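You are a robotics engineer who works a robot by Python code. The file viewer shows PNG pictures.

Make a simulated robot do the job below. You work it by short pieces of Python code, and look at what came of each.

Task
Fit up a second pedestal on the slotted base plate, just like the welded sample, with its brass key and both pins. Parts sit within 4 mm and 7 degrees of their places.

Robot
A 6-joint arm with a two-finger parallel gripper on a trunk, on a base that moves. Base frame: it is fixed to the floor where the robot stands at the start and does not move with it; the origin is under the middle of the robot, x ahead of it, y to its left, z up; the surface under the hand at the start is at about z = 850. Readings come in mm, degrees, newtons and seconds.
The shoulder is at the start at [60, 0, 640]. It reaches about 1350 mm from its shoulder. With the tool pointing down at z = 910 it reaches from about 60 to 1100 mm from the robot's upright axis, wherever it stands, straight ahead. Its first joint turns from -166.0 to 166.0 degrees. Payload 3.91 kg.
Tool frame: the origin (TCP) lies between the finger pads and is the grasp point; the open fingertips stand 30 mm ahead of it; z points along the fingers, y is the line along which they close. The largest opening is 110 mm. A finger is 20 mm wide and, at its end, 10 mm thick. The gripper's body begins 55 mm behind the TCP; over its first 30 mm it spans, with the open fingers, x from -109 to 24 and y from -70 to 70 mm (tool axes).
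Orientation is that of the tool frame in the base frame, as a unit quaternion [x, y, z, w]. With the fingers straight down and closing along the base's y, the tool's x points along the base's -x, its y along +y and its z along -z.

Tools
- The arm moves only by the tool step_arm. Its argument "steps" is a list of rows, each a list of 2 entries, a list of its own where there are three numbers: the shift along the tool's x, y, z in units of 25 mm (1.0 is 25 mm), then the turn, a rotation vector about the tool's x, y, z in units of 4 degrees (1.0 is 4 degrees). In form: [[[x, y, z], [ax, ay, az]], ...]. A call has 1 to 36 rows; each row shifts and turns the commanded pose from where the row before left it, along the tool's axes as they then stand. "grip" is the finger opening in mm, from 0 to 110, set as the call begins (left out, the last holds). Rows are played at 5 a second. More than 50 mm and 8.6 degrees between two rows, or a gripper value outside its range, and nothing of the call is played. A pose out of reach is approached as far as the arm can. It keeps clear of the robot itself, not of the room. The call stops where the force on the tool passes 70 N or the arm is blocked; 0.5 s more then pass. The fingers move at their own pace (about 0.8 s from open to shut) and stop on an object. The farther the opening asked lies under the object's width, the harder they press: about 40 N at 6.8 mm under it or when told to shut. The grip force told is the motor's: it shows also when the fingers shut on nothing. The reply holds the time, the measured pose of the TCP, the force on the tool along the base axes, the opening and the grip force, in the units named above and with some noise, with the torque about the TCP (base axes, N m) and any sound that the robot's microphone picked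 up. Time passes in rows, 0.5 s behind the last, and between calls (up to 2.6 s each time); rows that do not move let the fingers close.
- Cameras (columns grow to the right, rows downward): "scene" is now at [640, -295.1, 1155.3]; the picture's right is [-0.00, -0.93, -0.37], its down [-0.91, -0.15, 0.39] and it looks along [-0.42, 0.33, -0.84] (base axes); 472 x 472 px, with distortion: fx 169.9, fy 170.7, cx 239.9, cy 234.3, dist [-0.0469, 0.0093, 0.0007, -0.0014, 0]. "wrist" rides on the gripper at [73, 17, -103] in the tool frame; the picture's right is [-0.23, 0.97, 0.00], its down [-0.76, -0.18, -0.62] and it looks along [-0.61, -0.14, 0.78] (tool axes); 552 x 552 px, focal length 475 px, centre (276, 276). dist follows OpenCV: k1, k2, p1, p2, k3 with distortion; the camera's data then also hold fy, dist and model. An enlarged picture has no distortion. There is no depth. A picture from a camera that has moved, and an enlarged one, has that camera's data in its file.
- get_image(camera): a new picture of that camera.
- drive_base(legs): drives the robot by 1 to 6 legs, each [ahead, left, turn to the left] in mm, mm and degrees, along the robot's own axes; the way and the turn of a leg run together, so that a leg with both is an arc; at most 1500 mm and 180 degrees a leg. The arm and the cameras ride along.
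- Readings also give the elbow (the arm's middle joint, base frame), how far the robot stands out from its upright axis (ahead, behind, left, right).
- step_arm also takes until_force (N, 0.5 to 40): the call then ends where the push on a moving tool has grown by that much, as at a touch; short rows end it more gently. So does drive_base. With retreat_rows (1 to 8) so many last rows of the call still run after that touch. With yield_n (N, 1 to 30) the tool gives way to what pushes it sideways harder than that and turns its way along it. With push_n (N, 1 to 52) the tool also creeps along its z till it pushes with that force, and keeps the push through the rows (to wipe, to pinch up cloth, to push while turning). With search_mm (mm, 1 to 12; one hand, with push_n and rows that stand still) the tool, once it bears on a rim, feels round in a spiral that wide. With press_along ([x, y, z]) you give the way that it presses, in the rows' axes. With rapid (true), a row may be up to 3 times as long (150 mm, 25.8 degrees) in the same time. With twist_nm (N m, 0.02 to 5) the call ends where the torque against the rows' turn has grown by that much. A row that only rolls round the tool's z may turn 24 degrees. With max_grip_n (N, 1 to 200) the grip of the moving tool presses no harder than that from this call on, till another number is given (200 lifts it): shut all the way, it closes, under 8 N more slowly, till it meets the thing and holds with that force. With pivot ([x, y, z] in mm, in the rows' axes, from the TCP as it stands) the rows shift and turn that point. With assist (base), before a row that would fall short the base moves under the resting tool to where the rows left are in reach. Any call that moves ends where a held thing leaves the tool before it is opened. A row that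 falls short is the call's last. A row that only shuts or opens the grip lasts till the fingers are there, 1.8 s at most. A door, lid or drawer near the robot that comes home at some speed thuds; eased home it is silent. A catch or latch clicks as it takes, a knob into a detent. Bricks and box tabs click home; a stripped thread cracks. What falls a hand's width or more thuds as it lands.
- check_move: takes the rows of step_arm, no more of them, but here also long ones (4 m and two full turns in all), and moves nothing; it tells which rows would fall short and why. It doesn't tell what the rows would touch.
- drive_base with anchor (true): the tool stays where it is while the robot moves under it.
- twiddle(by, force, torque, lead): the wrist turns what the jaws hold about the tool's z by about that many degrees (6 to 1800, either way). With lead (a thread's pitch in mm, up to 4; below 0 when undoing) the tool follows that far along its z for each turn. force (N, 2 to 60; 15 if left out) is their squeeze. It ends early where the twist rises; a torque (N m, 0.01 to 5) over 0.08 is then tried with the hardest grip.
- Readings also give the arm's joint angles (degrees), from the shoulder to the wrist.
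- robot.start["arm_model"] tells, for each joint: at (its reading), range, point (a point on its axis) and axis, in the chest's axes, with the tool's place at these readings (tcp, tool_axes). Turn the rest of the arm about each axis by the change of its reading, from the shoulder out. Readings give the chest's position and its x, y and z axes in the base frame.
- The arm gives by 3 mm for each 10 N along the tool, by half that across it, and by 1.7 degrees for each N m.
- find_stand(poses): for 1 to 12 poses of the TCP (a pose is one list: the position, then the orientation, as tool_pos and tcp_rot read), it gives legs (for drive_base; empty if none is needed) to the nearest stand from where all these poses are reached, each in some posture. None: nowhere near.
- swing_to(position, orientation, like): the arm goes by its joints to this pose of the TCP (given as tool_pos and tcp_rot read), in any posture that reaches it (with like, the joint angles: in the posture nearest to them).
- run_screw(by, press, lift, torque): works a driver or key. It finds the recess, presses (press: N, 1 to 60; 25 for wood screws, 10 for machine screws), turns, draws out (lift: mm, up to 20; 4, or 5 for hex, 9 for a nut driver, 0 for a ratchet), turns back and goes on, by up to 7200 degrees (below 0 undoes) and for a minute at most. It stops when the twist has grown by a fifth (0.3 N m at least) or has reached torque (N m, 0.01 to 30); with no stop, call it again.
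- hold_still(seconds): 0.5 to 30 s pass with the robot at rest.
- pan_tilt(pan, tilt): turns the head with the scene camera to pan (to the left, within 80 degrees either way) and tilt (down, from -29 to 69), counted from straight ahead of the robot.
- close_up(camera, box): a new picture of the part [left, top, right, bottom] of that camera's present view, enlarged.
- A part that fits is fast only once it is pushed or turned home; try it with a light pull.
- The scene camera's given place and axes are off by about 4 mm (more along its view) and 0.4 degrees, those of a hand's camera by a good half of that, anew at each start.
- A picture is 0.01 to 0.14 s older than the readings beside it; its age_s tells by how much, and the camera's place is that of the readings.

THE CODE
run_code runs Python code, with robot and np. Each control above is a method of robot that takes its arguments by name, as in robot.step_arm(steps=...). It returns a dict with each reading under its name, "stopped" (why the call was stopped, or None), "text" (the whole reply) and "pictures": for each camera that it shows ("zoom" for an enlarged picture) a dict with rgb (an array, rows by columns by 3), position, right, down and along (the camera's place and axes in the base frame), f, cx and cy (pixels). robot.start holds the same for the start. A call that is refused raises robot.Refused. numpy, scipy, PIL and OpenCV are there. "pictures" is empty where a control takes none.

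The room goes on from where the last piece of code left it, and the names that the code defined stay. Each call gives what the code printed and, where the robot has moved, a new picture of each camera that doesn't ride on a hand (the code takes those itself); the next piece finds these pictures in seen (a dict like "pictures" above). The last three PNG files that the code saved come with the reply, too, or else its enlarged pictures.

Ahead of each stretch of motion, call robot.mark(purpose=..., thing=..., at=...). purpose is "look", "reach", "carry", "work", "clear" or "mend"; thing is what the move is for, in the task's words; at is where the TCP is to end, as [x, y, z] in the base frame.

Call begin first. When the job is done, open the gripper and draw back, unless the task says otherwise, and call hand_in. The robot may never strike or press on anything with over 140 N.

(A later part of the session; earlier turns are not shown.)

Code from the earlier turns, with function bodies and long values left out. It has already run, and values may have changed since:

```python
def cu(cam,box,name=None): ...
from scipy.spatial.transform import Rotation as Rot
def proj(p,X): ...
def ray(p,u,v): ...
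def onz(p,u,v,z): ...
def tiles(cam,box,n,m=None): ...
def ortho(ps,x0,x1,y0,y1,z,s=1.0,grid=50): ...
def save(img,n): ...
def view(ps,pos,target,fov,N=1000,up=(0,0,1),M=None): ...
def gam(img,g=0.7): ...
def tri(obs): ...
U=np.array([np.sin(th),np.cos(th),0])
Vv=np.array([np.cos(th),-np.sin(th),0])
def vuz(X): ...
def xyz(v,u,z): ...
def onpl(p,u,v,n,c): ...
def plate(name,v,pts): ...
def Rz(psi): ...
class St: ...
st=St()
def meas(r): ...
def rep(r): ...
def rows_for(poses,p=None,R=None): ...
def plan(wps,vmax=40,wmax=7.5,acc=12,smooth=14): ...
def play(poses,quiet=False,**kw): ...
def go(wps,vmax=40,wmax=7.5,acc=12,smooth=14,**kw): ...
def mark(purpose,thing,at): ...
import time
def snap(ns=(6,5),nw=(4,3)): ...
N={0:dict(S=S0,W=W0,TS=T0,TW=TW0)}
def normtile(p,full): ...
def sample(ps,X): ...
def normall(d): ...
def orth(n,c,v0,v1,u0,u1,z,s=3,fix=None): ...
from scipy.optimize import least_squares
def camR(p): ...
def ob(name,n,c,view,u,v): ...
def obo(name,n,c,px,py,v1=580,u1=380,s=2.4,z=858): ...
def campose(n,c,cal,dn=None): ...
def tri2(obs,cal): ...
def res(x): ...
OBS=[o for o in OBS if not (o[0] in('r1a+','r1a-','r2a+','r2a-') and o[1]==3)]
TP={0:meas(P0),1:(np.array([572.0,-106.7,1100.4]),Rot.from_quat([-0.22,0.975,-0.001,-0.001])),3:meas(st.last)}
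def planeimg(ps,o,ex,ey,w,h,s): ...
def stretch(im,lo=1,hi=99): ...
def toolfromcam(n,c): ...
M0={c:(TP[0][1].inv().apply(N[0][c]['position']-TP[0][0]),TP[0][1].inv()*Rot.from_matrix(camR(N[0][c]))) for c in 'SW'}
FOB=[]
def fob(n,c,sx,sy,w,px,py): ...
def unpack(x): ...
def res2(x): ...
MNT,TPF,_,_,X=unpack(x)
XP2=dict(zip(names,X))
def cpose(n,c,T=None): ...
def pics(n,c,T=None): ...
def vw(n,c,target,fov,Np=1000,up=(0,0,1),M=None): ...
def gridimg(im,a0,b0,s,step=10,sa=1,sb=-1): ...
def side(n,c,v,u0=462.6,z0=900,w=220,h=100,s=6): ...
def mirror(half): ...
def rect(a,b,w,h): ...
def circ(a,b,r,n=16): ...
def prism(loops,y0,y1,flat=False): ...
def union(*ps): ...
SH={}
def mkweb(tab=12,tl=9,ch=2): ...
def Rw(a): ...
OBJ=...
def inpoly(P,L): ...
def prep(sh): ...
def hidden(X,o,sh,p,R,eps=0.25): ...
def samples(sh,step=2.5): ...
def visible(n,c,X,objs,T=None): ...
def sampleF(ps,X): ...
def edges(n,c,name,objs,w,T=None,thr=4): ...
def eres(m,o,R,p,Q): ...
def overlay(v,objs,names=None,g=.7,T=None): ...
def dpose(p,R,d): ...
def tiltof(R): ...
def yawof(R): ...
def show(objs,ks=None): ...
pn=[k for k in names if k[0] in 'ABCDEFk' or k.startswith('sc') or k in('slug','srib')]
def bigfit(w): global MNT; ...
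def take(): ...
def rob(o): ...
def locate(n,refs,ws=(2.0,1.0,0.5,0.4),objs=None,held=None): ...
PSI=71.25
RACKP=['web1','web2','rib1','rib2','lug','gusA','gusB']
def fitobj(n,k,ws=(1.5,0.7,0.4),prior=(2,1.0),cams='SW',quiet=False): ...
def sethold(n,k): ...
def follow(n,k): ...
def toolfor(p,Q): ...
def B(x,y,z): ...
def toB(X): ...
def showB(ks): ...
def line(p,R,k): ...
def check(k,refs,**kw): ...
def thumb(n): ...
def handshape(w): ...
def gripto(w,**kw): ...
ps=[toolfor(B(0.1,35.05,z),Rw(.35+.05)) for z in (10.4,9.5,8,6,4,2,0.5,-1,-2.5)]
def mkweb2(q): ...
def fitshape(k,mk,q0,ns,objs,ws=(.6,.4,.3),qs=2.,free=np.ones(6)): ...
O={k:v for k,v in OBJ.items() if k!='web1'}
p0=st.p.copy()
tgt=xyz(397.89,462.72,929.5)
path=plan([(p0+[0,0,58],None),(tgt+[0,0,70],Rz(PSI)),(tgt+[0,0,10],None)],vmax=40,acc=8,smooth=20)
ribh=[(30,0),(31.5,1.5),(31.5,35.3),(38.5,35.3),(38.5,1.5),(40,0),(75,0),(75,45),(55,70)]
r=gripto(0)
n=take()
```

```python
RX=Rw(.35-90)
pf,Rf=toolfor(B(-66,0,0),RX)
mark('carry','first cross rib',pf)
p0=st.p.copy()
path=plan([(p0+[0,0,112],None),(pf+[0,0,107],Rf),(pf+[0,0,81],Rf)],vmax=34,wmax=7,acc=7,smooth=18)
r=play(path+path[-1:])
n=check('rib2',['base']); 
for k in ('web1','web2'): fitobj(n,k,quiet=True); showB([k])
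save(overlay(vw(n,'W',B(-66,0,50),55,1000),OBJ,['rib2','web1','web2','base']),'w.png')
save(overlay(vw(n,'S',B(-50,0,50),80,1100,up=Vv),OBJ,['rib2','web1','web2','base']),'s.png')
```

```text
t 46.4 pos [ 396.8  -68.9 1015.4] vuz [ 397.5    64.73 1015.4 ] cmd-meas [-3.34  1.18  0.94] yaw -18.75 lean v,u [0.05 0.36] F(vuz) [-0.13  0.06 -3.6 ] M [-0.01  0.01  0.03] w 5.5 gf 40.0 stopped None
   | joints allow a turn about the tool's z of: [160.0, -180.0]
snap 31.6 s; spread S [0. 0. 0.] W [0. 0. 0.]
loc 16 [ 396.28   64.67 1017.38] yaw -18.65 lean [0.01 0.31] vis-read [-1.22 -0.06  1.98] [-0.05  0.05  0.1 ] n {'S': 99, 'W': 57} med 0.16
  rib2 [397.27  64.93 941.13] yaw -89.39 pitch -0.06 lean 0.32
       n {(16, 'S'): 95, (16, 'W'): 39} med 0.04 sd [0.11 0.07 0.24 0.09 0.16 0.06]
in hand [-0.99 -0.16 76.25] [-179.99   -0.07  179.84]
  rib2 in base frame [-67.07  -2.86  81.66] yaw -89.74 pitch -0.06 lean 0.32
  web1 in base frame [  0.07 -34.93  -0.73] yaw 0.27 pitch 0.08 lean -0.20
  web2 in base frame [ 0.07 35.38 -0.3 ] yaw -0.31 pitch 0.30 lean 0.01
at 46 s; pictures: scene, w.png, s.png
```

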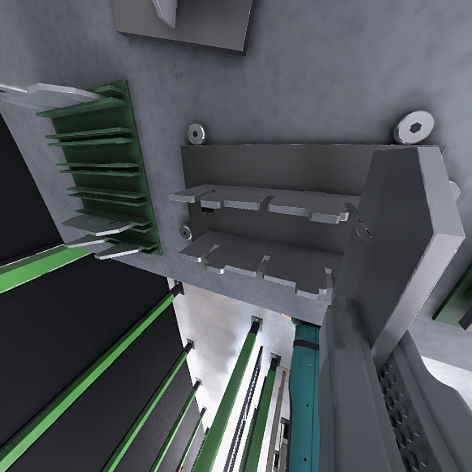

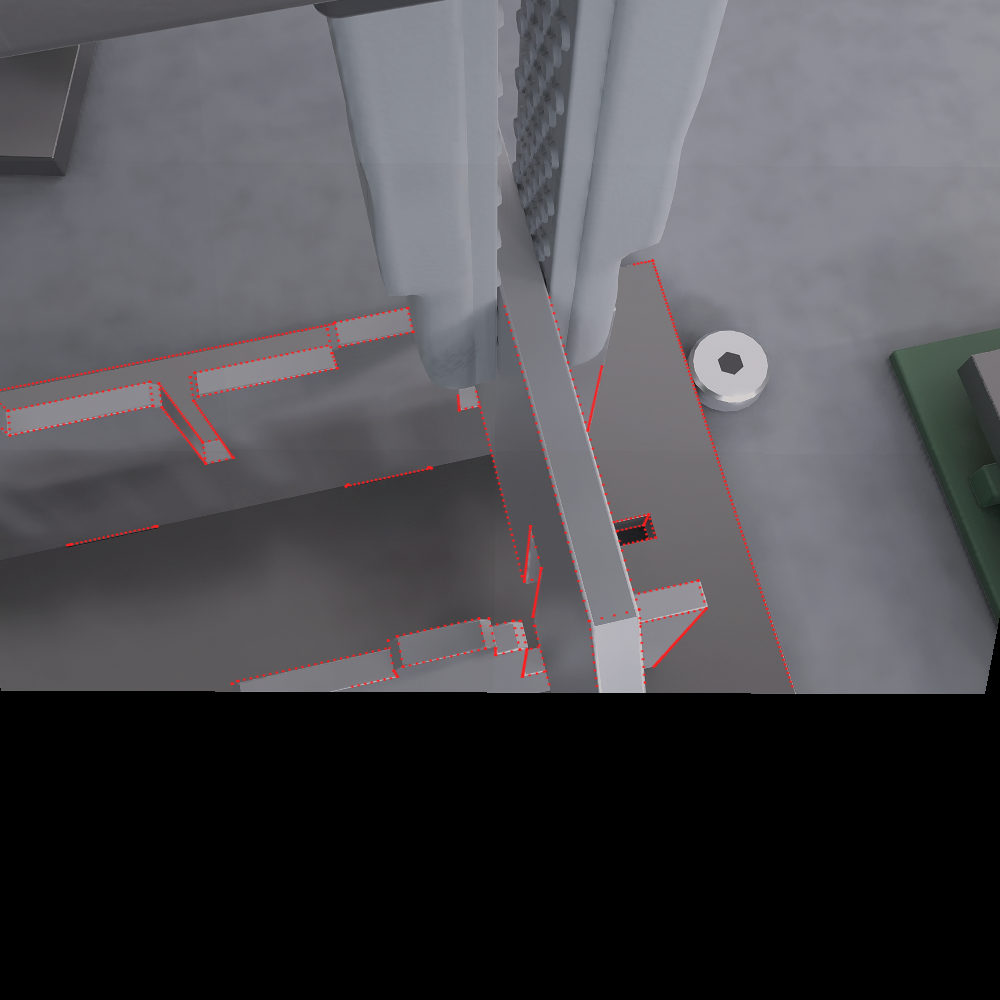

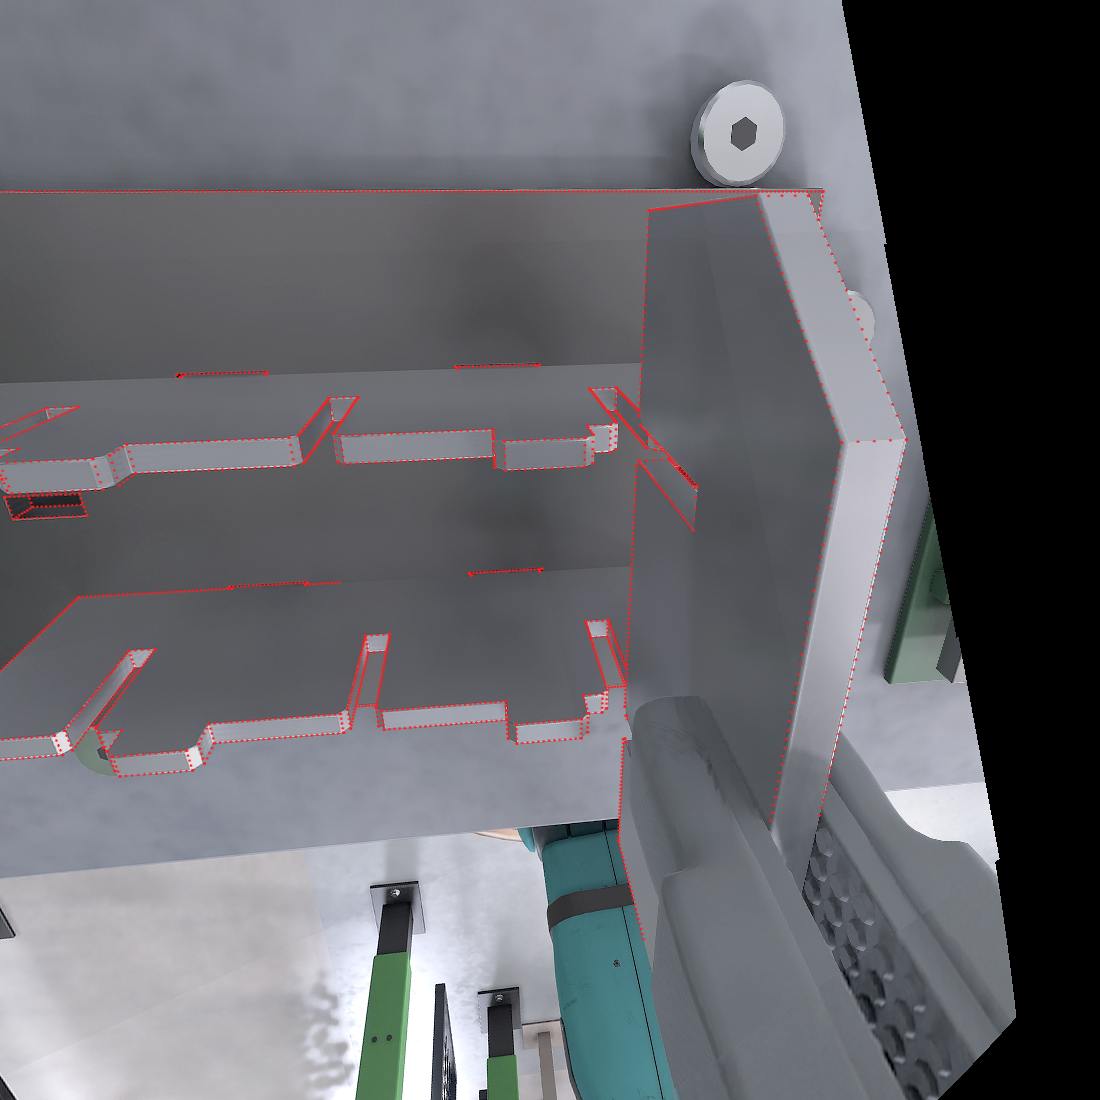

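```python
for k in range(4,17): N[k]['keep']=True
def mkbase(q):
    L,W,a,b,g,sl,sw,gl,t=q
    return prism([rect(0,0,L,W)]+[rect(x,y,sl,sw) for x in(-a,a) for y in(-b,b)]+[rect(x,0,gl,sw) for x in (-g,g)],-t,0,True)
def mkrib(q):
    a,b,c,h,sd,t=q
    return prism([mirror([(35-h-1.5,0),(35-h,1.5),(35-h,sd),(35+h,sd),(35+h,1.5),(35+h+1.5,0),(a,0),(a,b),(c,70)])],-t/2,t/2)
INST={k:list(v) for k,v in OBJ.items()}
INST['web1@r']=['web',xyz(445.94,463,863.74),Rw(.35)]; INST['web2@r']=['web',xyz(494.03,463.34,863.67),Rw(.35)]; INST['rib2@r']=['rib',xyz(397.89,462.72,854.73),Rw(.37)]
def inh(n,hp): return ['web',TPF[n][0]+TPF[n][1].apply(hp),TPF[n][1]*Rot.from_euler('xyz',[179.95,0,179.9],degrees=True)]
INST['web1@6']=inh(6,[.37,-.16,71.1]);INST['web1@7']=inh(7,[.37,-.16,71.1]);INST['web2@11']=inh(11,[-.15,-.15,82.25])
com=['base','rack','screws','rib1','lug','gusA','gusB']
SC={n:com+['web1@r','web2@r','rib2@r'] for n in range(5)}
SC.update({6:com+['web1@6','web2@r','rib2@r'],7:com+['web1@7','web2@r','rib2@r'],9:com+['web1','web2@r','rib2@r'],11:com+['web1','web2@11','rib2@r'],14:com+['web1','web2','rib2@r'],16:com+['web1','web2','rib2']})
SQ={'base':(mkbase,np.array([270,170,40,35,100,25,7,21,10.])),'rib':(mkrib,np.array([75,45,55,3.5,35.3,6.]))}
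def bigfit2(w):
    global MNT
    for s_,(mk,q) in SQ.items(): SH[s_]=mk(q)
    ks=[k for k in INST if k not in('rack','screws')]; ns=list(SC)
    Ms={(n,c,k):edges(n,c,k,{a:INST[a] for a in SC[n]},w) for n in ns for c in 'SW' for k in SC[n] if k in ks}; Ms={k:v for k,v in Ms.items() if v is not None}
    dE={s_:np.array([(mk(q+.1*e)['E']-mk(q)['E'])/.1 for e in np.eye(len(q))]) for s_,(mk,q) in SQ.items()}; J={}
    for a,m in Ms.items():
        s_=INST[a[2]][0]
        if s_ in SQ:
            I=m[:,10].astype(int); E0=SH[s_]['E'][I]; fr=np.linalg.norm(m[:,:3]-E0[:,0],axis=1)/np.linalg.norm(E0[:,1]-E0[:,0],axis=1)
            J[a]=dE[s_][:,I,0]*(1-fr[None,:,None])+dE[s_][:,I,1]*fr[None,:,None]
    PO=[o for o in OBS if o[0] in pn]; o1=14; o2=o1+6*len(ns); o3=o2+6*len(ks); o4=o3+3*len(pn)
    def un(x):
        M={c:dpose(*MNT[c],x[6*i:6*i+6]) for i,c in enumerate('SW')}
        T={n:dpose(*TPF[n],x[o1+6*i:o1+6*i+6]) for i,n in enumerate(ns)}
        O={k:dpose(*INST[k][1:],x[o2+6*i:o2+6*i+6]) for i,k in enumerate(ks)}
        X={k:XP2[k]+x[o3+3*i:][:3] for i,k in enumerate(pn)}
        return M,T,O,X,{'base':x[o4:o4+9],'rib':x[o4+9:]}
    def f(x):
        M,T,O,X,dq=un(x); fa,fd=9.7+x[12],.7+x[13]
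        cp={(n,c):(T[n][0]+T[n][1].apply(M[c][0]),(T[n][1]*M[c][1]).as_matrix()) for n in ns for c in 'SW'}; out=[]
        for (n,c,k),m in Ms.items():
            if (n,c,k) in J: m=m.copy(); m[:,:3]+=np.tensordot(dq[INST[k][0]],J[n,c,k],1)
            out.append(rob(eres(m,*cp[n,c],*O[k])/np.hypot(m[:,9],w*.2)))
        for k,n,c,d in PO:
            o,R=cp[n,c]; e=R.T@(X[k]-o); out.append((e/np.linalg.norm(e)-d)/0.001)
        for c,sx,sy,ww,d in FOB:
            e=M[c][1].inv().apply(np.array([sx*fa,sy*(ww/2+fd),29.7])-M[c][0]); out.append((e/np.linalg.norm(e)-d)/0.002)
        for c in 'SW': out+=[(M[c][0]-M0[c][0])/3,(M[c][1]*M0[c][1].inv()).as_rotvec(degrees=True)/.35]
        for n in ns: out+=[(T[n][0]-TP[n][0])/.6,(T[n][1]*TP[n][1].inv()).as_rotvec(degrees=True)/.07]
        for k in ks:
            if k not in('web1@6','web1@7','web2@11','rib2'): out.append(np.array(tiltof(O[k][1]))/[.02,.02 if k=='base' else .3])
        out.append([x[12]/.5,x[13]/.5]); out.append(x[o4:]/1.)
        return np.concatenate(out)
    s=least_squares(f,np.zeros(o4+15),max_nfev=8)
    M,T,O,X,dq=un(s.x); MNT=M; TPF.update(T); XP2.update(X)
    for k in ks: INST[k][1:]=O[k]
    for k in SQ: SQ[k]=(SQ[k][0],SQ[k][1]+dq[k]); SH[k]=SQ[k][0](SQ[k][1])
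    print('n',sum(len(m) for m in Ms.values()),s.x[:14],[q for _,q in SQ.values()])
t=time.time()
for w in (0.7,0.4): bigfit2(w); print(time.time()-t)
show(INST)
for n in SC: print(n,vuz(TPF[n][0]-TP[n][0]),(TPF[n][1]*TP[n][1].inv()).as_rotvec(degrees=True))
```

```text
n 9970 [-0.05  0.   -0.18  0.08  0.06  0.08 -0.07  0.06 -0.3   0.03  0.04  0.08  0.02  0.04] [array([269.97, 169.81,  40.07,  35.06, 100.15,  25.26,   7.05,  21.17,   9.83]), array([75.03, 44.92, 55.02,  3.54, 35.6 ,  5.89])]
15.219429016113281
n 9861 [-0.    0.01  0.    0.    0.   -0.    0.01 -0.   -0.    0.   -0.   -0.    0.02  0.04] [array([269.95, 169.82,  40.07,  35.06, 100.15,  25.23,   7.04,  21.17,   9.81]), array([75.03, 44.9 , 55.01,  3.55, 35.65,  5.91])]
31.680331468582153
  base [394.02 131.75 859.45] yaw 0.30 pitch 0.02 lean 0.00
  rack [422.  462.6 855. ] yaw 0.30 pitch 0.00 lean 0.00
  web1 [428.87 132.18 859.25] yaw 0.43 pitch 0.00 lean -0.04
  web2 [358.73 131.77 859.64] yaw -0.07 pitch 0.01 lean -0.02
  rib1 [350.11 462.18 854.55] yaw 0.33 pitch 0.00 lean 0.00
  rib2 [397.16  65.1  941.59] yaw -89.54 pitch -0.09 lean 0.29
   lug [542.48 463.37 854.47] yaw 0.29 pitch -0.00 lean -0.15
  gusA [302.42 436.77 864.  ] yaw -179.82 pitch -0.00 lean 0.15
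  gusB [301.59 541.95 864.  ] yaw -179.55 pitch -0.00 lean 0.04
screws [394.  132.7 858.9] yaw 0.00 pitch -0.00 lean 0.00
web1@r [446.23 462.73 863.59] yaw 0.31 pitch -0.00 lean -0.05
web2@r [494.3  462.99 863.54] yaw 0.30 pitch -0.00 lean -0.07
rib2@r [398.19 462.46 854.52] yaw 0.31 pitch 0.00 lean -0.06
web1@6 [430.94 131.57 877.84] yaw 0.37 pitch -0.04 lean 0.31
web1@7 [428.85 131.34 870.36] yaw 0.92 pitch -0.11 lean -0.05
web2@11 [361.75 130.44 873.6 ] yaw 0.49 pitch -0.45 lean -0.53
0 [-0.06 -0.86  0.79] [ 0.04  0.01 -0.08]
1 [ 0.16 -0.03 -0.15] [-0.02 -0.1   0.09]
2 [-0.19  0.08 -0.44] [ 0.07 -0.05  0.08]
3 [-0.06 -0.13 -1.26] [ 0.08  0.08 -0.  ]
4 [0.23 0.   0.35] [0.08 0.04 0.07]
6 [ 1.16  0.08 -0.19] [-0.05  0.01 -0.07]
7 [ 0.65 -0.12 -0.46] [-0.03 -0.02 -0.09]
9 [-1.19  0.64 -0.29] [-0.06  0.06  0.01]
11 [ 0.29 -0.37  0.08] [-0.07  0.01 -0.05]
14 [ 0.17  0.47 -0.67] [-0.03 -0.06  0.02]
16 [-1.17  0.25  2.24] [-0.09  0.09  0.01]
at 46 s; pictures: none, as the robot has not moved
```

```python
for k in OBJ: OBJ[k]=list(INST[k])
BP,BR=OBJ['base'][1].copy(),Rw(0.30); PSI=71.2; RX=Rw(.3-90)
def showB(ks):
    for k in ks: print('%6s in base frame'%k,toB(OBJ[k][1]),'yaw %.2f pitch %.2f lean %.2f'%(yawof(OBJ[k][2])-.30,*tiltof(OBJ[k][2])))
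def opt(k,q): return OBJ[k][1]+OBJ[k][2].apply(q)
st.p,st.R=TPF[16]; sethold(16,'rib2'); showB(['web1','web2','rib2'])
def crosstarget(x):
    a,b=toB(opt('web1',[x,0,50])),toB(opt('web2',[x,0,50])); c=(a+b)/2; d=a-b
    print('slots',a,b)
    return c[0],c[1],Rw(.3+np.degrees(np.arctan2(d[1],d[0])))
cx,cy,CR=crosstarget(-66)
p,R=toolfor(B(cx,cy,73),CR)
r=play(line(p,R,3)+[(p,R)])
n=check('rib2',['base','web1','web2']); thumb(n)
```

```text
in hand [-0.83 -0.21 76.05] [-179.96   -0.09  179.9 ]
  web1 in base frame [  0.25 -34.85  -0.2 ] yaw 0.13 pitch 0.00 lean -0.04
  web2 in base frame [ 0.2  35.29  0.18] yaw -0.37 pitch 0.01 lean -0.02
  rib2 in base frame [-66.67  -2.79  82.13] yaw -89.84 pitch -0.09 lean 0.29
slots [-65.76 -34.96  49.79] [-65.8   35.74  50.18]
t 47.3 pos [ 392.3  -65.9 1007.1] vuz [ 392.27   66.1  1007.1 ] cmd-meas [0.75 0.14 1.4 ] yaw -18.76 lean v,u [-0.09 -0.13] F(vuz) [ 0.79  0.48 -4.7 ] M [ 0.02 -0.    0.01] w 5.5 gf 39.9 stopped None
   | joints allow a turn about the tool's z of: [160.0, -180.0]
snap 32.2 s; spread S [0. 0. 0.] W [0. 0. 0.]
loc 17 [ 393.11   65.86 1007.92] yaw -18.75 lean [-0.13 -0.31] vis-read [ 0.84 -0.23  0.82] [-0.18  0.03  0.01] n {'S': 568, 'W': 259} med 0.11
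  rib2 [393.85  65.26 931.83] yaw -89.52 pitch -0.16 lean -0.26
       n {(17, 'S'): 92, (17, 'W'): 40} med 0.04 sd [0.13 0.07 0.24 0.1  0.2  0.07]
in hand [-0.91 -0.19 76.09] [-179.95   -0.03  179.88]
  rib2 in base frame [-66.5    0.52  72.38] yaw -89.82 pitch -0.16 lean -0.26
at 47 s; pictures: scene, w.png
```

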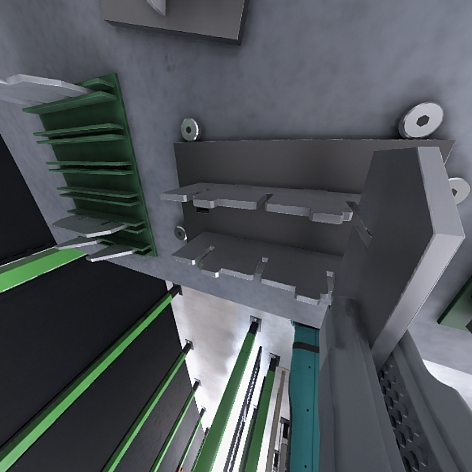

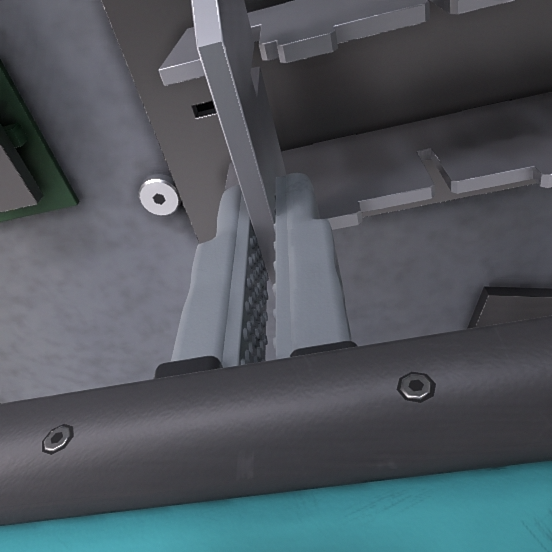

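```python
ps=[toolfor(B(cx-.1,cy,z),CR) for z in (70,66,61,56,51,46,42,39)]
r=play(ps,until_force=8)
n=check('rib2',['base','web1','web2']); thumb(n)
```

```text
t 49.3 pos [392.7 -64.8 972.7] vuz [392.29  67.27 972.7 ] cmd-meas [ 0.74 -1.14  1.84] yaw -18.75 lean v,u [0.3  0.28] F(vuz) [ 0.25  0.51 -4.4 ] M [-0.    0.01  0.02] w 5.5 gf 40.3 stopped None
   | joints allow a turn about the tool's z of: [160.0, -180.0]
snap 31.3 s; spread S [0. 0. 0.] W [0. 0. 0.]
loc 18 [393.16  66.63 973.76] yaw -18.71 lean [0.32 0.2 ] vis-read [ 0.88 -0.64  1.06] [-0.09 -0.02  0.04] n {'S': 490, 'W': 272} med 0.10
  rib2 [394.42  66.71 897.78] yaw -89.52 pitch 0.22 lean 0.23
       n {(18, 'S'): 68, (18, 'W'): 31} med 0.04 sd [0.14 0.09 0.33 0.11 0.23 0.08]
in hand [-0.84 -0.19 75.99] [-179.96   -0.1   179.9 ]
  rib2 in base frame [-65.05  -0.06  38.32] yaw -89.82 pitch 0.22 lean 0.23
at 49 s; pictures: scene, w.png
```

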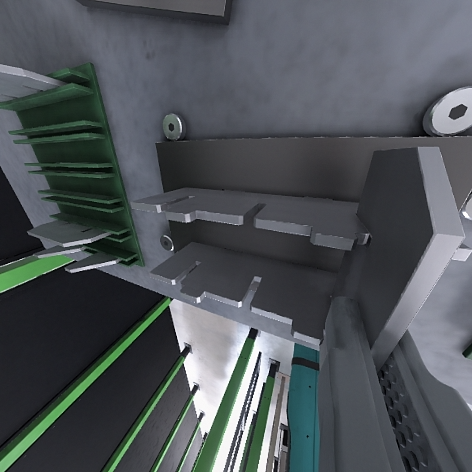

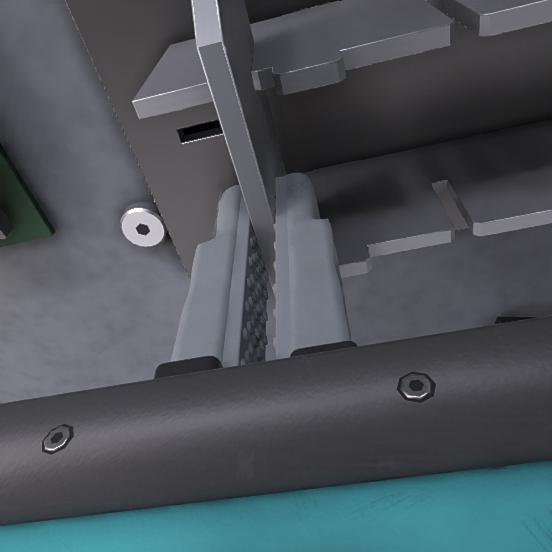

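```python
def partial(k,x,y,Q,a=0.6):
    c=toB(OBJ[k][1]); Qc=OBJ[k][2]
    return c[0]+a*(x-c[0]),c[1]+a*(y-c[1]),Rot.from_rotvec((Q*Qc.inv()).as_rotvec()*a)*Qc
x_,y_,Q_=partial('rib2',cx,cy,CR)
ps=[toolfor(B(x_,y_,z),Q_) for z in (36.5,34.5,32,28,23,18,13,8,4,2,0.5,-1,-2.5)]
r=play(ps,until_force=10)
n=check('rib2',['base','web1','web2']); thumb(n)
```

```text
t 52.1 pos [392.4 -66.  935.4] vuz [392.39  66.03 935.4 ] cmd-meas [ 0.67  0.34 -2.46] yaw -19.00 lean v,u [0.06 0.36] F(vuz) [1.38 1.22 0.8 ] M [ 0.06  0.19 -0.04] w 5.5 gf 40.4 stopped None
   | joints allow a turn about the tool's z of: [160.0, -180.0]
snap 37.6 s; spread S [0. 0. 0.] W [0. 0. 0.]
loc 19 [393.    65.67 935.62] yaw -18.75 lean [0.09 0.33] vis-read [ 0.61 -0.36  0.22] [-0.03 -0.03  0.25] n {'S': 460, 'W': 258} med 0.11
  rib2 [394.01  65.9  859.51] yaw -89.54 pitch 0.06 lean 0.37
       n {(19, 'S'): 55, (19, 'W'): 28} med 0.05 sd [0.16 0.1  0.39 0.13 0.27 0.09]
in hand [-0.88 -0.22 76.1 ] [-179.96   -0.03  179.89]
  rib2 in base frame [-65.85   0.36   0.06] yaw -89.84 pitch 0.06 lean 0.37
at 52 s; pictures: scene, w.png
```

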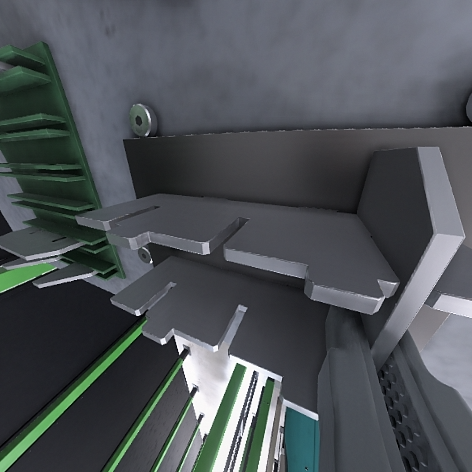

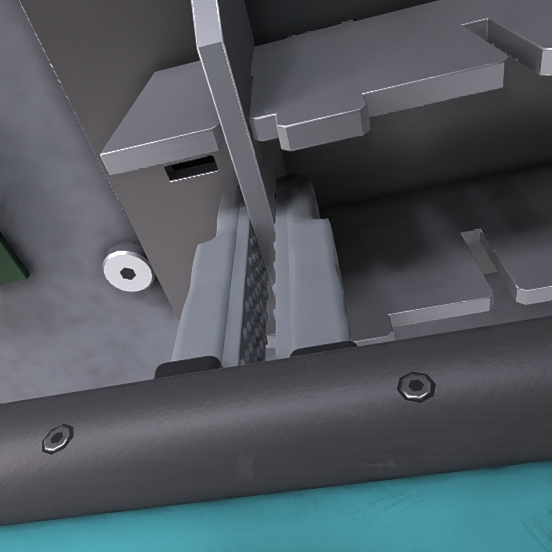

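```python
mark('clear','first cross rib',st.p+[0,0,65])
r=gripto(26)
p0=st.p.copy(); tgt=opt('rib1',[0,0,75])
mark('reach','second cross rib',tgt)
path=plan([(p0+[0,0,65],None),(tgt+[0,0,70],Rz(PSI)),(tgt+[0,0,10],None)],vmax=40,acc=8,smooth=20)
r=play(path+path[-1:])
n=take(); RACKP.remove('rib2'); locate(n,RACKP+['base']); thumb(n)
```

```text
t 53.1 pos [392.3 -65.5 935.6] vuz [392.14  66.47 935.6 ] cmd-meas [ 0.87 -0.8   0.02] yaw -18.89 lean v,u [-0.06  0.34] F(vuz) [-0.44 -0.57 -0.3 ] M [ 0.   -0.01  0.  ] w 25.4 gf 0.0 stopped None
   | mean force: [0.3, -0.3, -1.42]
   | joints allow a turn about the tool's z of: [160.0, -180.0]
t 58.2 pos [485.8 321.2 935.3] vuz [353.95 462.48 935.3 ] cmd-meas [-3.83 -0.3   4.25] yaw 70.78 lean v,u [ 0.37 -0.27] F(vuz) [ 0.35  0.23 -0.1 ] M [0. 0. 0.] w 25.4 gf 0.1 stopped None
   | joints allow a turn about the tool's z of: [200.0, -130.0]
snap 35.3 s; spread S [0. 0. 0.] W [0. 0. 0.]
loc 20 [352.43 462.2  935.39] yaw 70.75 lean [ 0.33 -0.28] vis-read [-1.53 -0.28  0.09] [-0.01  0.04 -0.03] n {'S': 168, 'W': 115} med 0.06
at 58 s; pictures: scene, w.png
```

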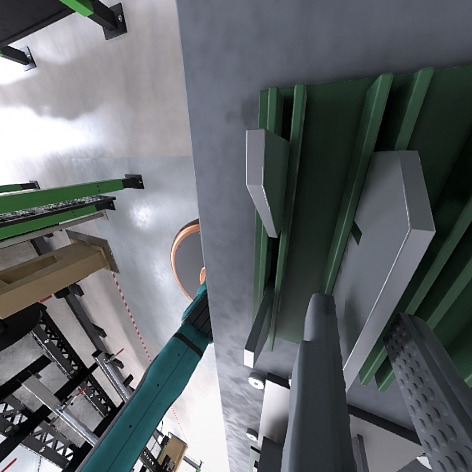

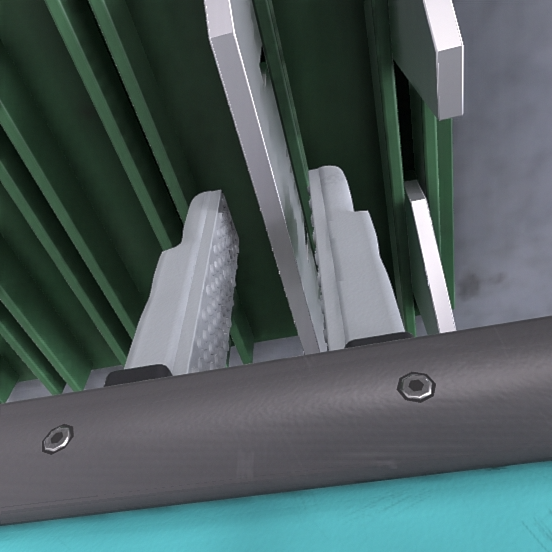

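```python
r=play(line(tgt+0.4*Vv,Rz(PSI-.1),3))
r=gripto(0)
n=take(); locate(n,['lug','gusA','gusB','base']); fitobj(n,'rib1'); sethold(n,'rib1')
assert 4<r['width']<8
cx,cy,CR=crosstarget(66)
pf,Rf=toolfor(B(cx,cy,0),CR)
mark('carry','second cross rib',pf)
p0=st.p.copy()
path=plan([(p0+[0,0,112],None),(pf+[0,0,107],Rf),(pf+[0,0,82],Rf)],vmax=34,wmax=7,acc=7,smooth=18)
r=play(path+path[-1:])
n=check('rib1',['base','web1','web2']); thumb(n)
for k in ('web1','web2','rib2'): fitobj(n,k,quiet=True,prior=(.5,.3)); showB([k])
```

```text
t 59.1 pos [482.5 321.9 929.2] vuz [350.61 462.06 929.2 ] cmd-meas [-0.09  0.12  0.35] yaw 71.20 lean v,u [-0.26 -0.37] F(vuz) [ 0.57 -0.12  0.4 ] M [-0.01  0.01  0.  ] w 25.4 gf 0.1 stopped None
   | joints allow a turn about the tool's z of: [200.0, -130.0]
t 59.6 pos [482.3 321.6 929.9] vuz [350.52 461.71 929.9 ] cmd-meas [ 0.    0.47 -0.35] yaw 71.20 lean v,u [-0.16 -0.03] F(vuz) [ 0.05 -1.68  1.1 ] M [-0.06 -0.03 -0.01] w 5.9 gf 39.7 stopped None
   | mean force: [0.37, 0.05, 0.32]
   | joints allow a turn about the tool's z of: [200.0, -130.0]
snap 31.1 s; spread S [0. 0. 0.] W [0. 0. 0.]
loc 21 [349.71 461.39 929.04] yaw 71.23 lean [-0.17 -0.05] vis-read [-0.8  -0.32 -0.86] [-0.02  0.01  0.04] n {'S': 111, 'W': 62} med 0.07
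  rib1 [349.76 461.56 854.55] yaw 0.42 pitch 0.08 lean -0.01
       n {(21, 'S'): 50, (21, 'W'): 26} med 0.03 sd [0.16 0.21 0.37 0.27 0.19 0.1 ]
in hand [-0.23 -0.27 74.5 ] [179.82   0.13 179.91]
slots [ 66.24 -34.67  49.8 ] [66.2  34.88 50.19]
t 65.1 pos [ 437.4   59.8 1015.2] vuz [ 393.75  199.63 1015.2 ] cmd-meas [-0.24 -1.62  0.75] yaw -18.76 lean v,u [-0.42  0.39] F(vuz) [-0.13  0.06 -3.5 ] M [-0.    0.01  0.02] w 5.9 gf 40.0 stopped None
   | joints allow a turn about the tool's z of: [140.0, -200.0]
snap 27.8 s; spread S [0. 0. 0.] W [0. 0. 0.]
loc 22 [ 394.49  199.7  1016.09] yaw -18.70 lean [-0.49  0.35] vis-read [0.73 0.07 0.89] [-0.04  0.08  0.06] n {'S': 236, 'W': 329} med 0.12
  rib1 [394.76 199.96 941.18] yaw -89.48 pitch -0.40 lean 0.40
       n {(22, 'S'): 89, (22, 'W'): 39} med 0.04 sd [0.12 0.07 0.24 0.11 0.21 0.07]
in hand [-0.92 -0.2  74.9 ] [-179.96    0.09  179.88]
  rib1 in base frame [68.2  -1.1  81.73] yaw -89.78 pitch -0.40 lean 0.40
  web1 in base frame [ -0.21 -34.68   0.09] yaw -0.08 pitch -0.34 lean -0.01
  web2 in base frame [ 0.14 35.35 -0.02] yaw -0.20 pitch -0.01 lean 0.05
  rib2 in base frame [-66.13   0.42  -0.01] yaw -89.96 pitch 0.00 lean 0.08
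at 65 s; pictures: scene, w.png
```

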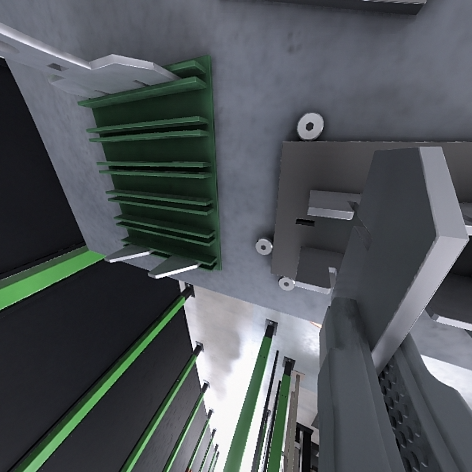

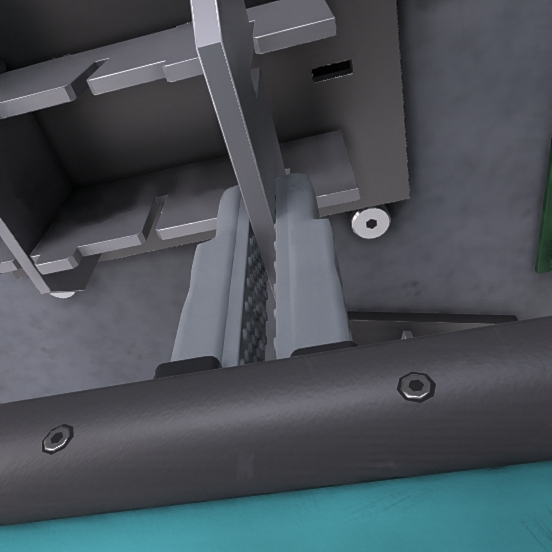

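```python
def jointfit(ns,ks,fixed=('base',),ws=(.7,.4),zs={},tilt=.05,pri=1.0):
    ns=list(ns); P0_={k:(OBJ[k][1].copy(),OBJ[k][2]) for k in ks}
    for w in ws:
        Ms={(n,c,k):edges(n,c,k,OBJ,w) for n in ns for c in 'SW' for k in list(ks)+list(fixed)}; Ms={a:v for a,v in Ms.items() if v is not None}
        def un(x):
            T={n:dpose(*TPF[n],x[6*i:6*i+6]) for i,n in enumerate(ns)}; O={k:OBJ[k][1:] for k in fixed}
            O.update({k:dpose(*OBJ[k][1:],x[6*(len(ns)+i):][:6]) for i,k in enumerate(ks)}); return T,O
        def f(x):
            T,O=un(x); cp={(n,c):cpose(n,c,T[n]) for n in ns for c in 'SW'}
            out=[rob(eres(m,*cp[n,c],*O[k])/np.hypot(m[:,9],w*.2)) for (n,c,k),m in Ms.items()]
            for n in ns: out+=[(T[n][0]-TP[n][0])/1.,(T[n][1]*TP[n][1].inv()).as_rotvec(degrees=True)/.1]
            for k in ks:
                out+=[(O[k][0]-P0_[k][0])/pri,(O[k][1]*P0_[k][1].inv()).as_rotvec(degrees=True)/pri]
                if k in zs: out+=[[(toB(O[k][0])[2]-zs[k])/.05],np.array(tiltof(O[k][1]))/tilt]
            return np.concatenate(out)
        s=least_squares(f,np.zeros(6*(len(ns)+len(ks))),max_nfev=15); T,O=un(s.x); TPF.update(T)
        for k in ks: OBJ[k][1:]=O[k]
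    st.p,st.R=TPF[max(N)]; showB(ks); print('   counts',{k:sum(len(m) for a,m in Ms.items() if a[2]==k) for k in list(ks)+list(fixed)})
SEAT={'web1':0,'web2':0,'rib2':0}
jointfit([n],['web1','web2','rib2','rib1'],zs=SEAT); sethold(n,'rib1')
cx,cy,CR=crosstarget(66)
x_,y_,Q_=partial('rib1',cx,cy,CR,.8)
p,R=toolfor(B(x_,y_,73.5),Q_)
r=play(line(p,R,3)+[(p,R)])
n=check('rib1',['base','web1','web2']); thumb(n)
c=toB(OBJ['rib1'][1])
if abs(c[0]-cx)<1.2 and abs(c[1]-cy)<1.2:
    x_,y_,Q_=partial('rib1',cx,cy,CR,.5)
    r=play([toolfor(B(x_,y_,z),Q_) for z in (70,66,61,56,51,46,42,39)],until_force=8)
    n=check('rib1',['base','web1','web2']); thumb(n)
```

```text
web1 in base frame [ -0.29 -34.59   0.  ] yaw -0.10 pitch -0.03 lean -0.01
  web2 in base frame [-0.04 35.49  0.01] yaw -0.27 pitch 0.02 lean -0.00
  rib2 in base frame [-66.47   0.64  -0.  ] yaw -90.10 pitch -0.00 lean -0.01
  rib1 in base frame [67.87 -0.96 81.96] yaw -89.86 pitch -0.30 lean 0.52
   counts {'web1': 202, 'web2': 208, 'rib2': 45, 'rib1': 129, 'base': 151}
in hand [-0.92 -0.21 74.92] [-179.96    0.1   179.88]
slots [ 65.73 -34.69  49.98] [65.94 35.18 50.03]
t 66.0 pos [ 436.3   59.2 1008.4] vuz [ 392.91  198.71 1008.4 ] cmd-meas [ 0.05 -0.58 -0.52] yaw -18.87 lean v,u [ 0.02 -0.11] F(vuz) [ 0.45 -0.37 -3.6 ] M [-0.03 -0.01  0.03] w 5.9 gf 40.0 stopped None
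   | joints allow a turn about the tool's z of: [140.0, -200.0]
snap 27.8 s; spread S [0. 0. 0.] W [0. 0. 0.]
loc 23 [ 393.01  198.21 1008.35] yaw -18.81 lean [ 0.03 -0.07] vis-read [ 0.1  -0.49 -0.05] [ 0.04 -0.01  0.06] n {'S': 241, 'W': 320} med 0.07
  rib1 [393.97 197.92 933.38] yaw -89.58 pitch 0.14 lean -0.02
       n {(23, 'S'): 89, (23, 'W'): 40} med 0.04 sd [0.12 0.07 0.24 0.11 0.21 0.07]
in hand [-0.91 -0.2  74.97] [-179.95    0.11  179.87]
  rib1 in base frame [66.17 -0.29 73.93] yaw -89.88 pitch 0.14 lean -0.02
t 68.0 pos [437.   57.6 974.5] vuz [394.09 197.42 974.5 ] cmd-meas [-1.26  0.61 -1.08] yaw -19.34 lean v,u [-0.21 -0.15] F(vuz) [-2.46 -0.22 -3.1 ] M [0.02 0.05 0.02] w 5.9 gf 40.3 stopped None
   | joints allow a turn about the tool's z of: [140.0, -200.0]
snap 34.4 s; spread S [0. 0. 0.] W [0. 0. 0.]
loc 24 [393.37 197.26 973.78] yaw -19.32 lean [-0.17 -0.13] vis-read [-0.72 -0.17 -0.72] [ 0.02 -0.03  0.01] n {'S': 188, 'W': 297} med 0.09
  rib1 [394.05 196.91 898.84] yaw -90.11 pitch -0.11 lean -0.07
       n {(24, 'S'): 72, (24, 'W'): 34} med 0.04 sd [0.13 0.08 0.31 0.11 0.23 0.07]
in hand [-0.91 -0.18 74.94] [-179.94    0.07  179.89]
  rib1 in base frame [65.15 -0.37 39.39] yaw -90.41 pitch -0.11 lean -0.07
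at 68 s; pictures: scene, w.png
```

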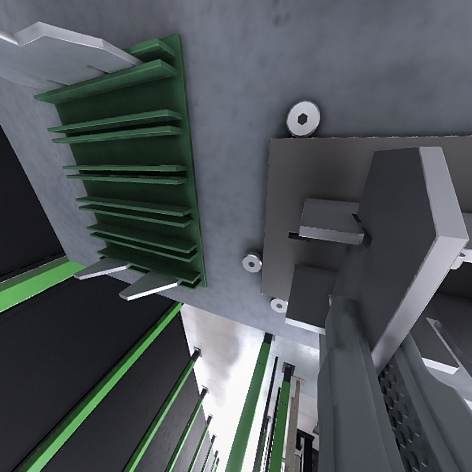

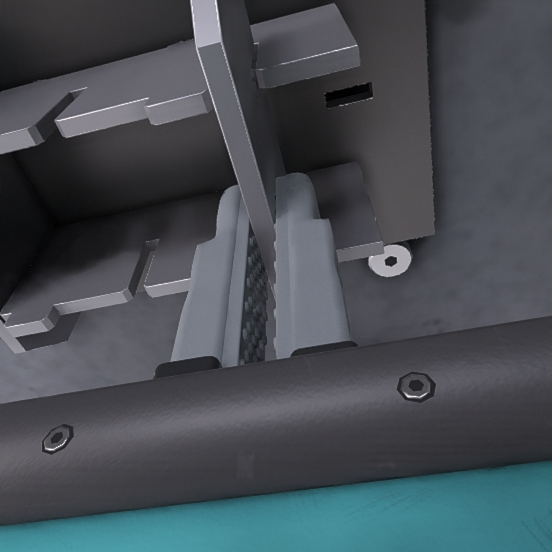

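```python
x_,y_,Q_=partial('rib1',cx,cy,CR,.8)
r=play([toolfor(B(x_,y_,z),Q_) for z in (37,34.5,32,28,23,18,13,8,4,2,0.5,-1,-2.5)],until_force=10)
n=check('rib1',['base','web1','web2']); thumb(n)
```

```text
t 71.4 pos [435.8  58.9 933.9] vuz [392.54 198.26 933.9 ] cmd-meas [ 0.23 -0.53 -2.  ] yaw -19.23 lean v,u [-0.09 -0.13] F(vuz) [ 1.76 -1.4  -2.1 ] M [-0.05  0.07  0.05] w 5.9 gf 39.7 stopped stopped in row 13: the force on the tool changed by as much as was asked; the commanded pose now lies on the row's line, as far along as the tool got
   | joints allow a turn about the tool's z of: [140.0, -200.0]
   | stopped in row 13: the force on the tool changed by as much as was asked; the commanded pose now lies on the row's line, as far along as the tool got
snap 33.8 s; spread S [0. 0. 0.] W [0. 0. 0.]
loc 25 [392.73 198.15 934.19] yaw -19.19 lean [-0.18 -0.01] vis-read [ 0.19 -0.11  0.29] [0.12 0.09 0.04] n {'S': 152, 'W': 279} med 0.14
  rib1 [393.37 197.99 859.54] yaw -89.88 pitch -0.16 lean -0.02
       n {(25, 'S'): 55, (25, 'W'): 27} med 0.05 sd [0.15 0.1  0.38 0.13 0.27 0.09]
in hand [-0.88 -0.14 74.64] [179.99   0.03 179.79]
  rib1 in base frame [66.24  0.31  0.09] yaw -90.18 pitch -0.16 lean -0.02
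at 71 s; pictures: scene, w.png
```

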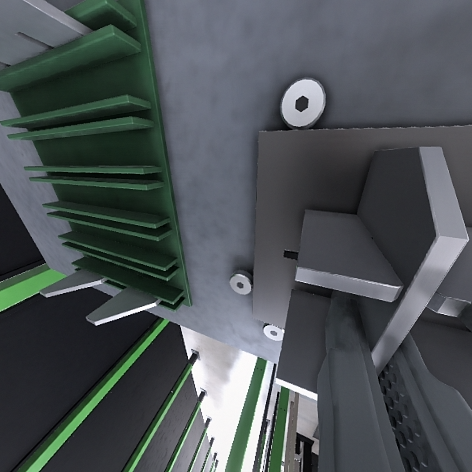

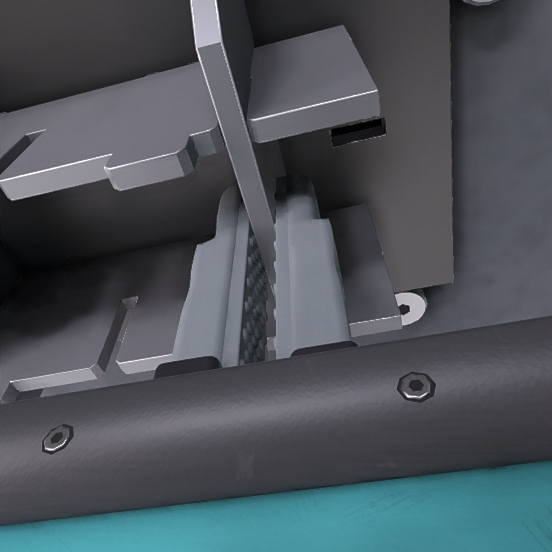

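```python
SEAT['rib1']=0
mark('clear','second cross rib',st.p+[0,0,65])
r=gripto(26)
p0=st.p.copy(); tgt=opt('gusA',[17,0,64])
mark('reach','first gusset',tgt)
path=plan([(p0+[0,0,65],None),(tgt+[0,0,70],Rz(PSI)),(tgt+[0,0,12],None)],vmax=40,acc=8,smooth=20)
r=play(path+path[-1:])
n=take(); locate(n,['lug','gusA','gusB','base']); 
save(overlay(vw(n,'W',opt('gusA',[25,0,30]),50,900),OBJ,['gusA','rack']),'w.png')
save(overlay(vw(n,'S',opt('gusA',[0,0,30]),80,1000),OBJ,['gusA','gusB','rack','base']),'s.png')
```

```text
t 71.9 pos [435.7  59.4 934.2] vuz [392.28 198.7  934.2 ] cmd-meas [ 0.45 -0.55 -0.01] yaw -19.23 lean v,u [-0.09 -0.13] F(vuz) [-0.41 -0.04 -0.2 ] M [ 0.01 -0.01 -0.04] w 26.0 gf 0.2 stopped None
   | mean force: [0.43, -0.56, -1.41]
   | joints allow a turn about the tool's z of: [140.0, -200.0]
t 76.5 pos [421.3 298.9 941.9] vuz [300.3 420.3 941.9] cmd-meas [ 2.01 -0.53 -1.91] yaw 71.29 lean v,u [ 0.25 -0.04] F(vuz) [0.47 0.8  0.7 ] M [ 0.02 -0.02  0.01] w 26.0 gf 0.1 stopped None
   | joints allow a turn about the tool's z of: [200.0, -140.0]
snap 31.4 s; spread S [0. 0. 0.] W [0. 0. 0.]
loc 26 [300.18 420.97 940.23] yaw 71.35 lean [ 0.26 -0.06] vis-read [-0.13  0.67 -1.67] [-0.02 -0.    0.06] n {'S': 69, 'W': 74} med 0.07
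at 76 s; pictures: scene, w.png, s.png
```

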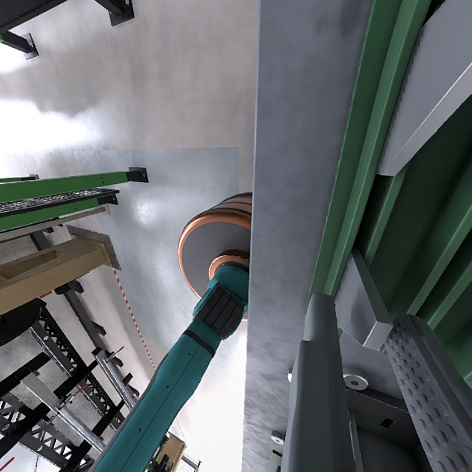

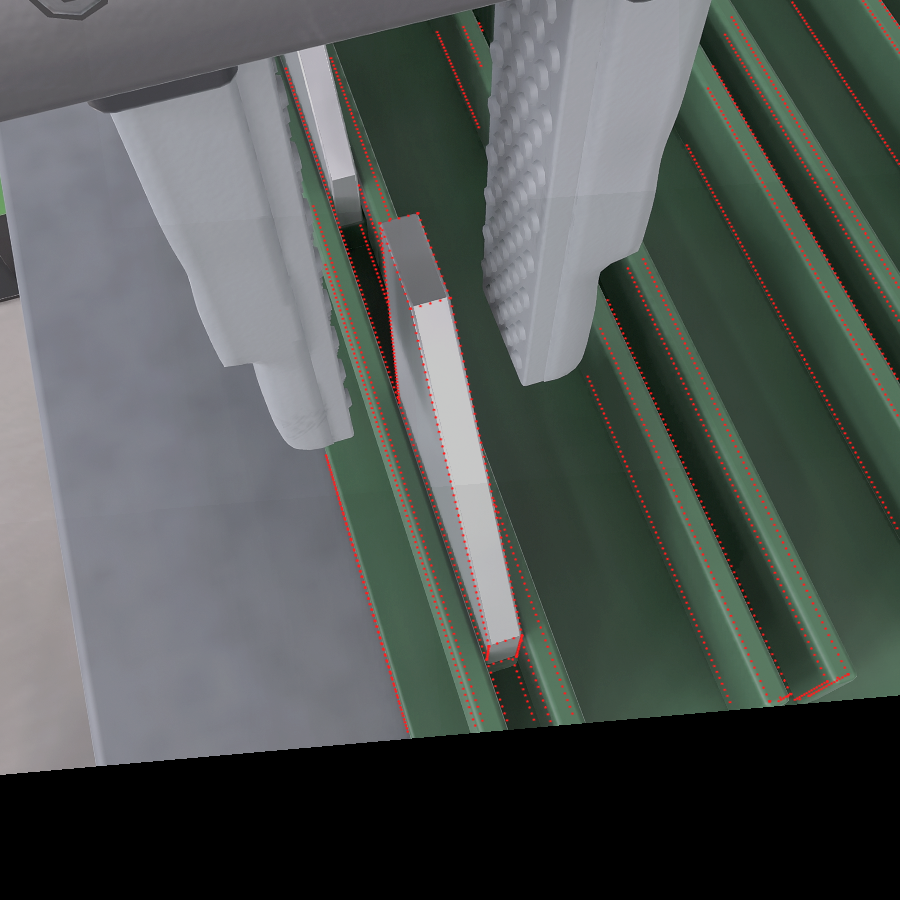

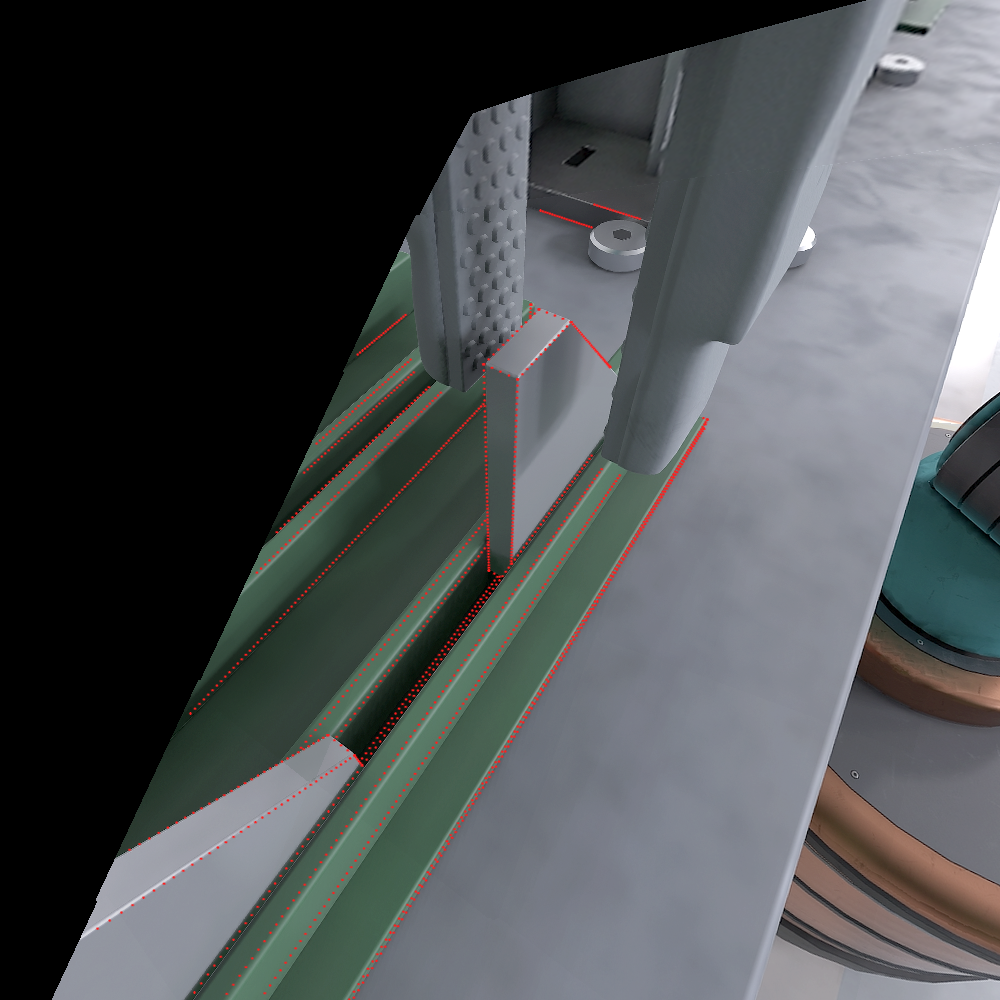

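```python
r=play(line(tgt-0.5*Vv+0.3*U,Rz(PSI),3))
r=gripto(0)
n=take(); locate(n,['gusB','base','gusA']); fitobj(n,'gusA'); sethold(n,'gusA')
assert 4<r['width']<8
GR=Rw(180.3)
pf,Rf=toolfor(B(-70,0,0),GR)
mark('carry','first gusset',pf)
p0=st.p.copy(); off=BR.apply([-9,0,0])
path=plan([(p0+[0,0,105],None),(pf+off+[0,0,110],Rf),(pf+off+[0,0,40],Rf)],vmax=36,wmax=7,acc=7,smooth=14)
r=play(path+path[-1:])
n=check('gusA',['base','web1','web2','rib2'])
save(overlay(vw(n,'W',opt('gusA',[25,0,0]),50,900),OBJ,['gusA','base']),'w.png')
save(overlay(vw(n,'S',opt('gusA',[20,0,10]),60,1000),OBJ,['gusA','base','rib2','web2']),'s.png')
p,Q=OBJ['gusA'][1:]
save(np.hstack([gridimg(gam(planeimg(pics(n,c),p+Q.apply([28,-3,25]),Q.apply([1,0,0]),Q.apply([0,0,-1]),80,90,8)),28,25,8) for c in 'SW']),'g.png')
```

```text
t 77.5 pos [423.9 297.  927.3] vuz [303.38 419.36 927.3 ] cmd-meas [-1.57  0.71  0.69] yaw 71.29 lean v,u [ 0.25 -0.04] F(vuz) [-1.07 -0.58  0.4 ] M [-0.03 -0.01  0.04] w 26.0 gf 0.0 stopped None
   | joints allow a turn about the tool's z of: [200.0, -140.0]
t 78.8 pos [424.2 295.6 928.2] vuz [304.12 418.13 928.2 ] cmd-meas [-2.31  1.94 -0.21] yaw 71.29 lean v,u [ 0.19 -0.13] F(vuz) [ 1.08 -0.37  1.  ] M [0.03 0.01 0.02] w 5.7 gf 39.7 stopped None
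   | mean force: [-0.12, 0.06, 0.38]
   | joints allow a turn about the tool's z of: [200.0, -140.0]
snap 28.1 s; spread S [0. 0. 0.] W [0. 0. 0.]
loc 27 [302.51 419.31 927.43] yaw 71.31 lean [ 0.22 -0.13] vis-read [-1.62  1.18 -0.77] [ 0.01 -0.03  0.03] n {'S': 48, 'W': 21} med 0.17
  gusA [302.47 436.65 864.06] yaw -179.36 pitch 0.14 lean 0.01
       n {(27, 'S'): 30, (27, 'W'): 26} med 0.09 sd [0.19 0.29 0.2  0.35 0.23 0.24]
in hand [-17.48   0.15  63.33] [179.8    0.01  -0.23]
t 83.5 pos [383.7 -95.6 960.6] vuz [393.86  35.22 960.6 ] cmd-meas [0.52 0.05 2.18] yaw 70.88 lean v,u [-0.07 -0.09] F(vuz) [-0.63 -0.32 -1.8 ] M [-0.    0.03 -0.01] w 5.7 gf 40.1 stopped None
   | joints allow a turn about the tool's z of: [260.0, -80.0]
snap 27.5 s; spread S [0. 0. 0.] W [0. 0. 0.]
loc 28 [394.2   33.4  960.46] yaw 70.77 lean [-0.06 -0.1 ] vis-read [ 0.35 -1.82 -0.14] [-0.01 -0.01 -0.1 ] n {'S': 230, 'W': 300} med 0.12
  gusA [394.24  50.86 897.32] yaw -179.93 pitch -0.07 lean 0.09
       n {(28, 'S'): 42, (28, 'W'): 46} med 0.07 sd [0.11 0.19 0.23 0.28 0.15 0.17]
in hand [-17.57  -0.06  63.11] [-179.85   -0.17   -0.2 ]
  gusA in base frame [-80.9    0.2   37.87] yaw -180.23 pitch -0.07 lean 0.09
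at 83 s; pictures: scene, w.png, s.png, g.png
```

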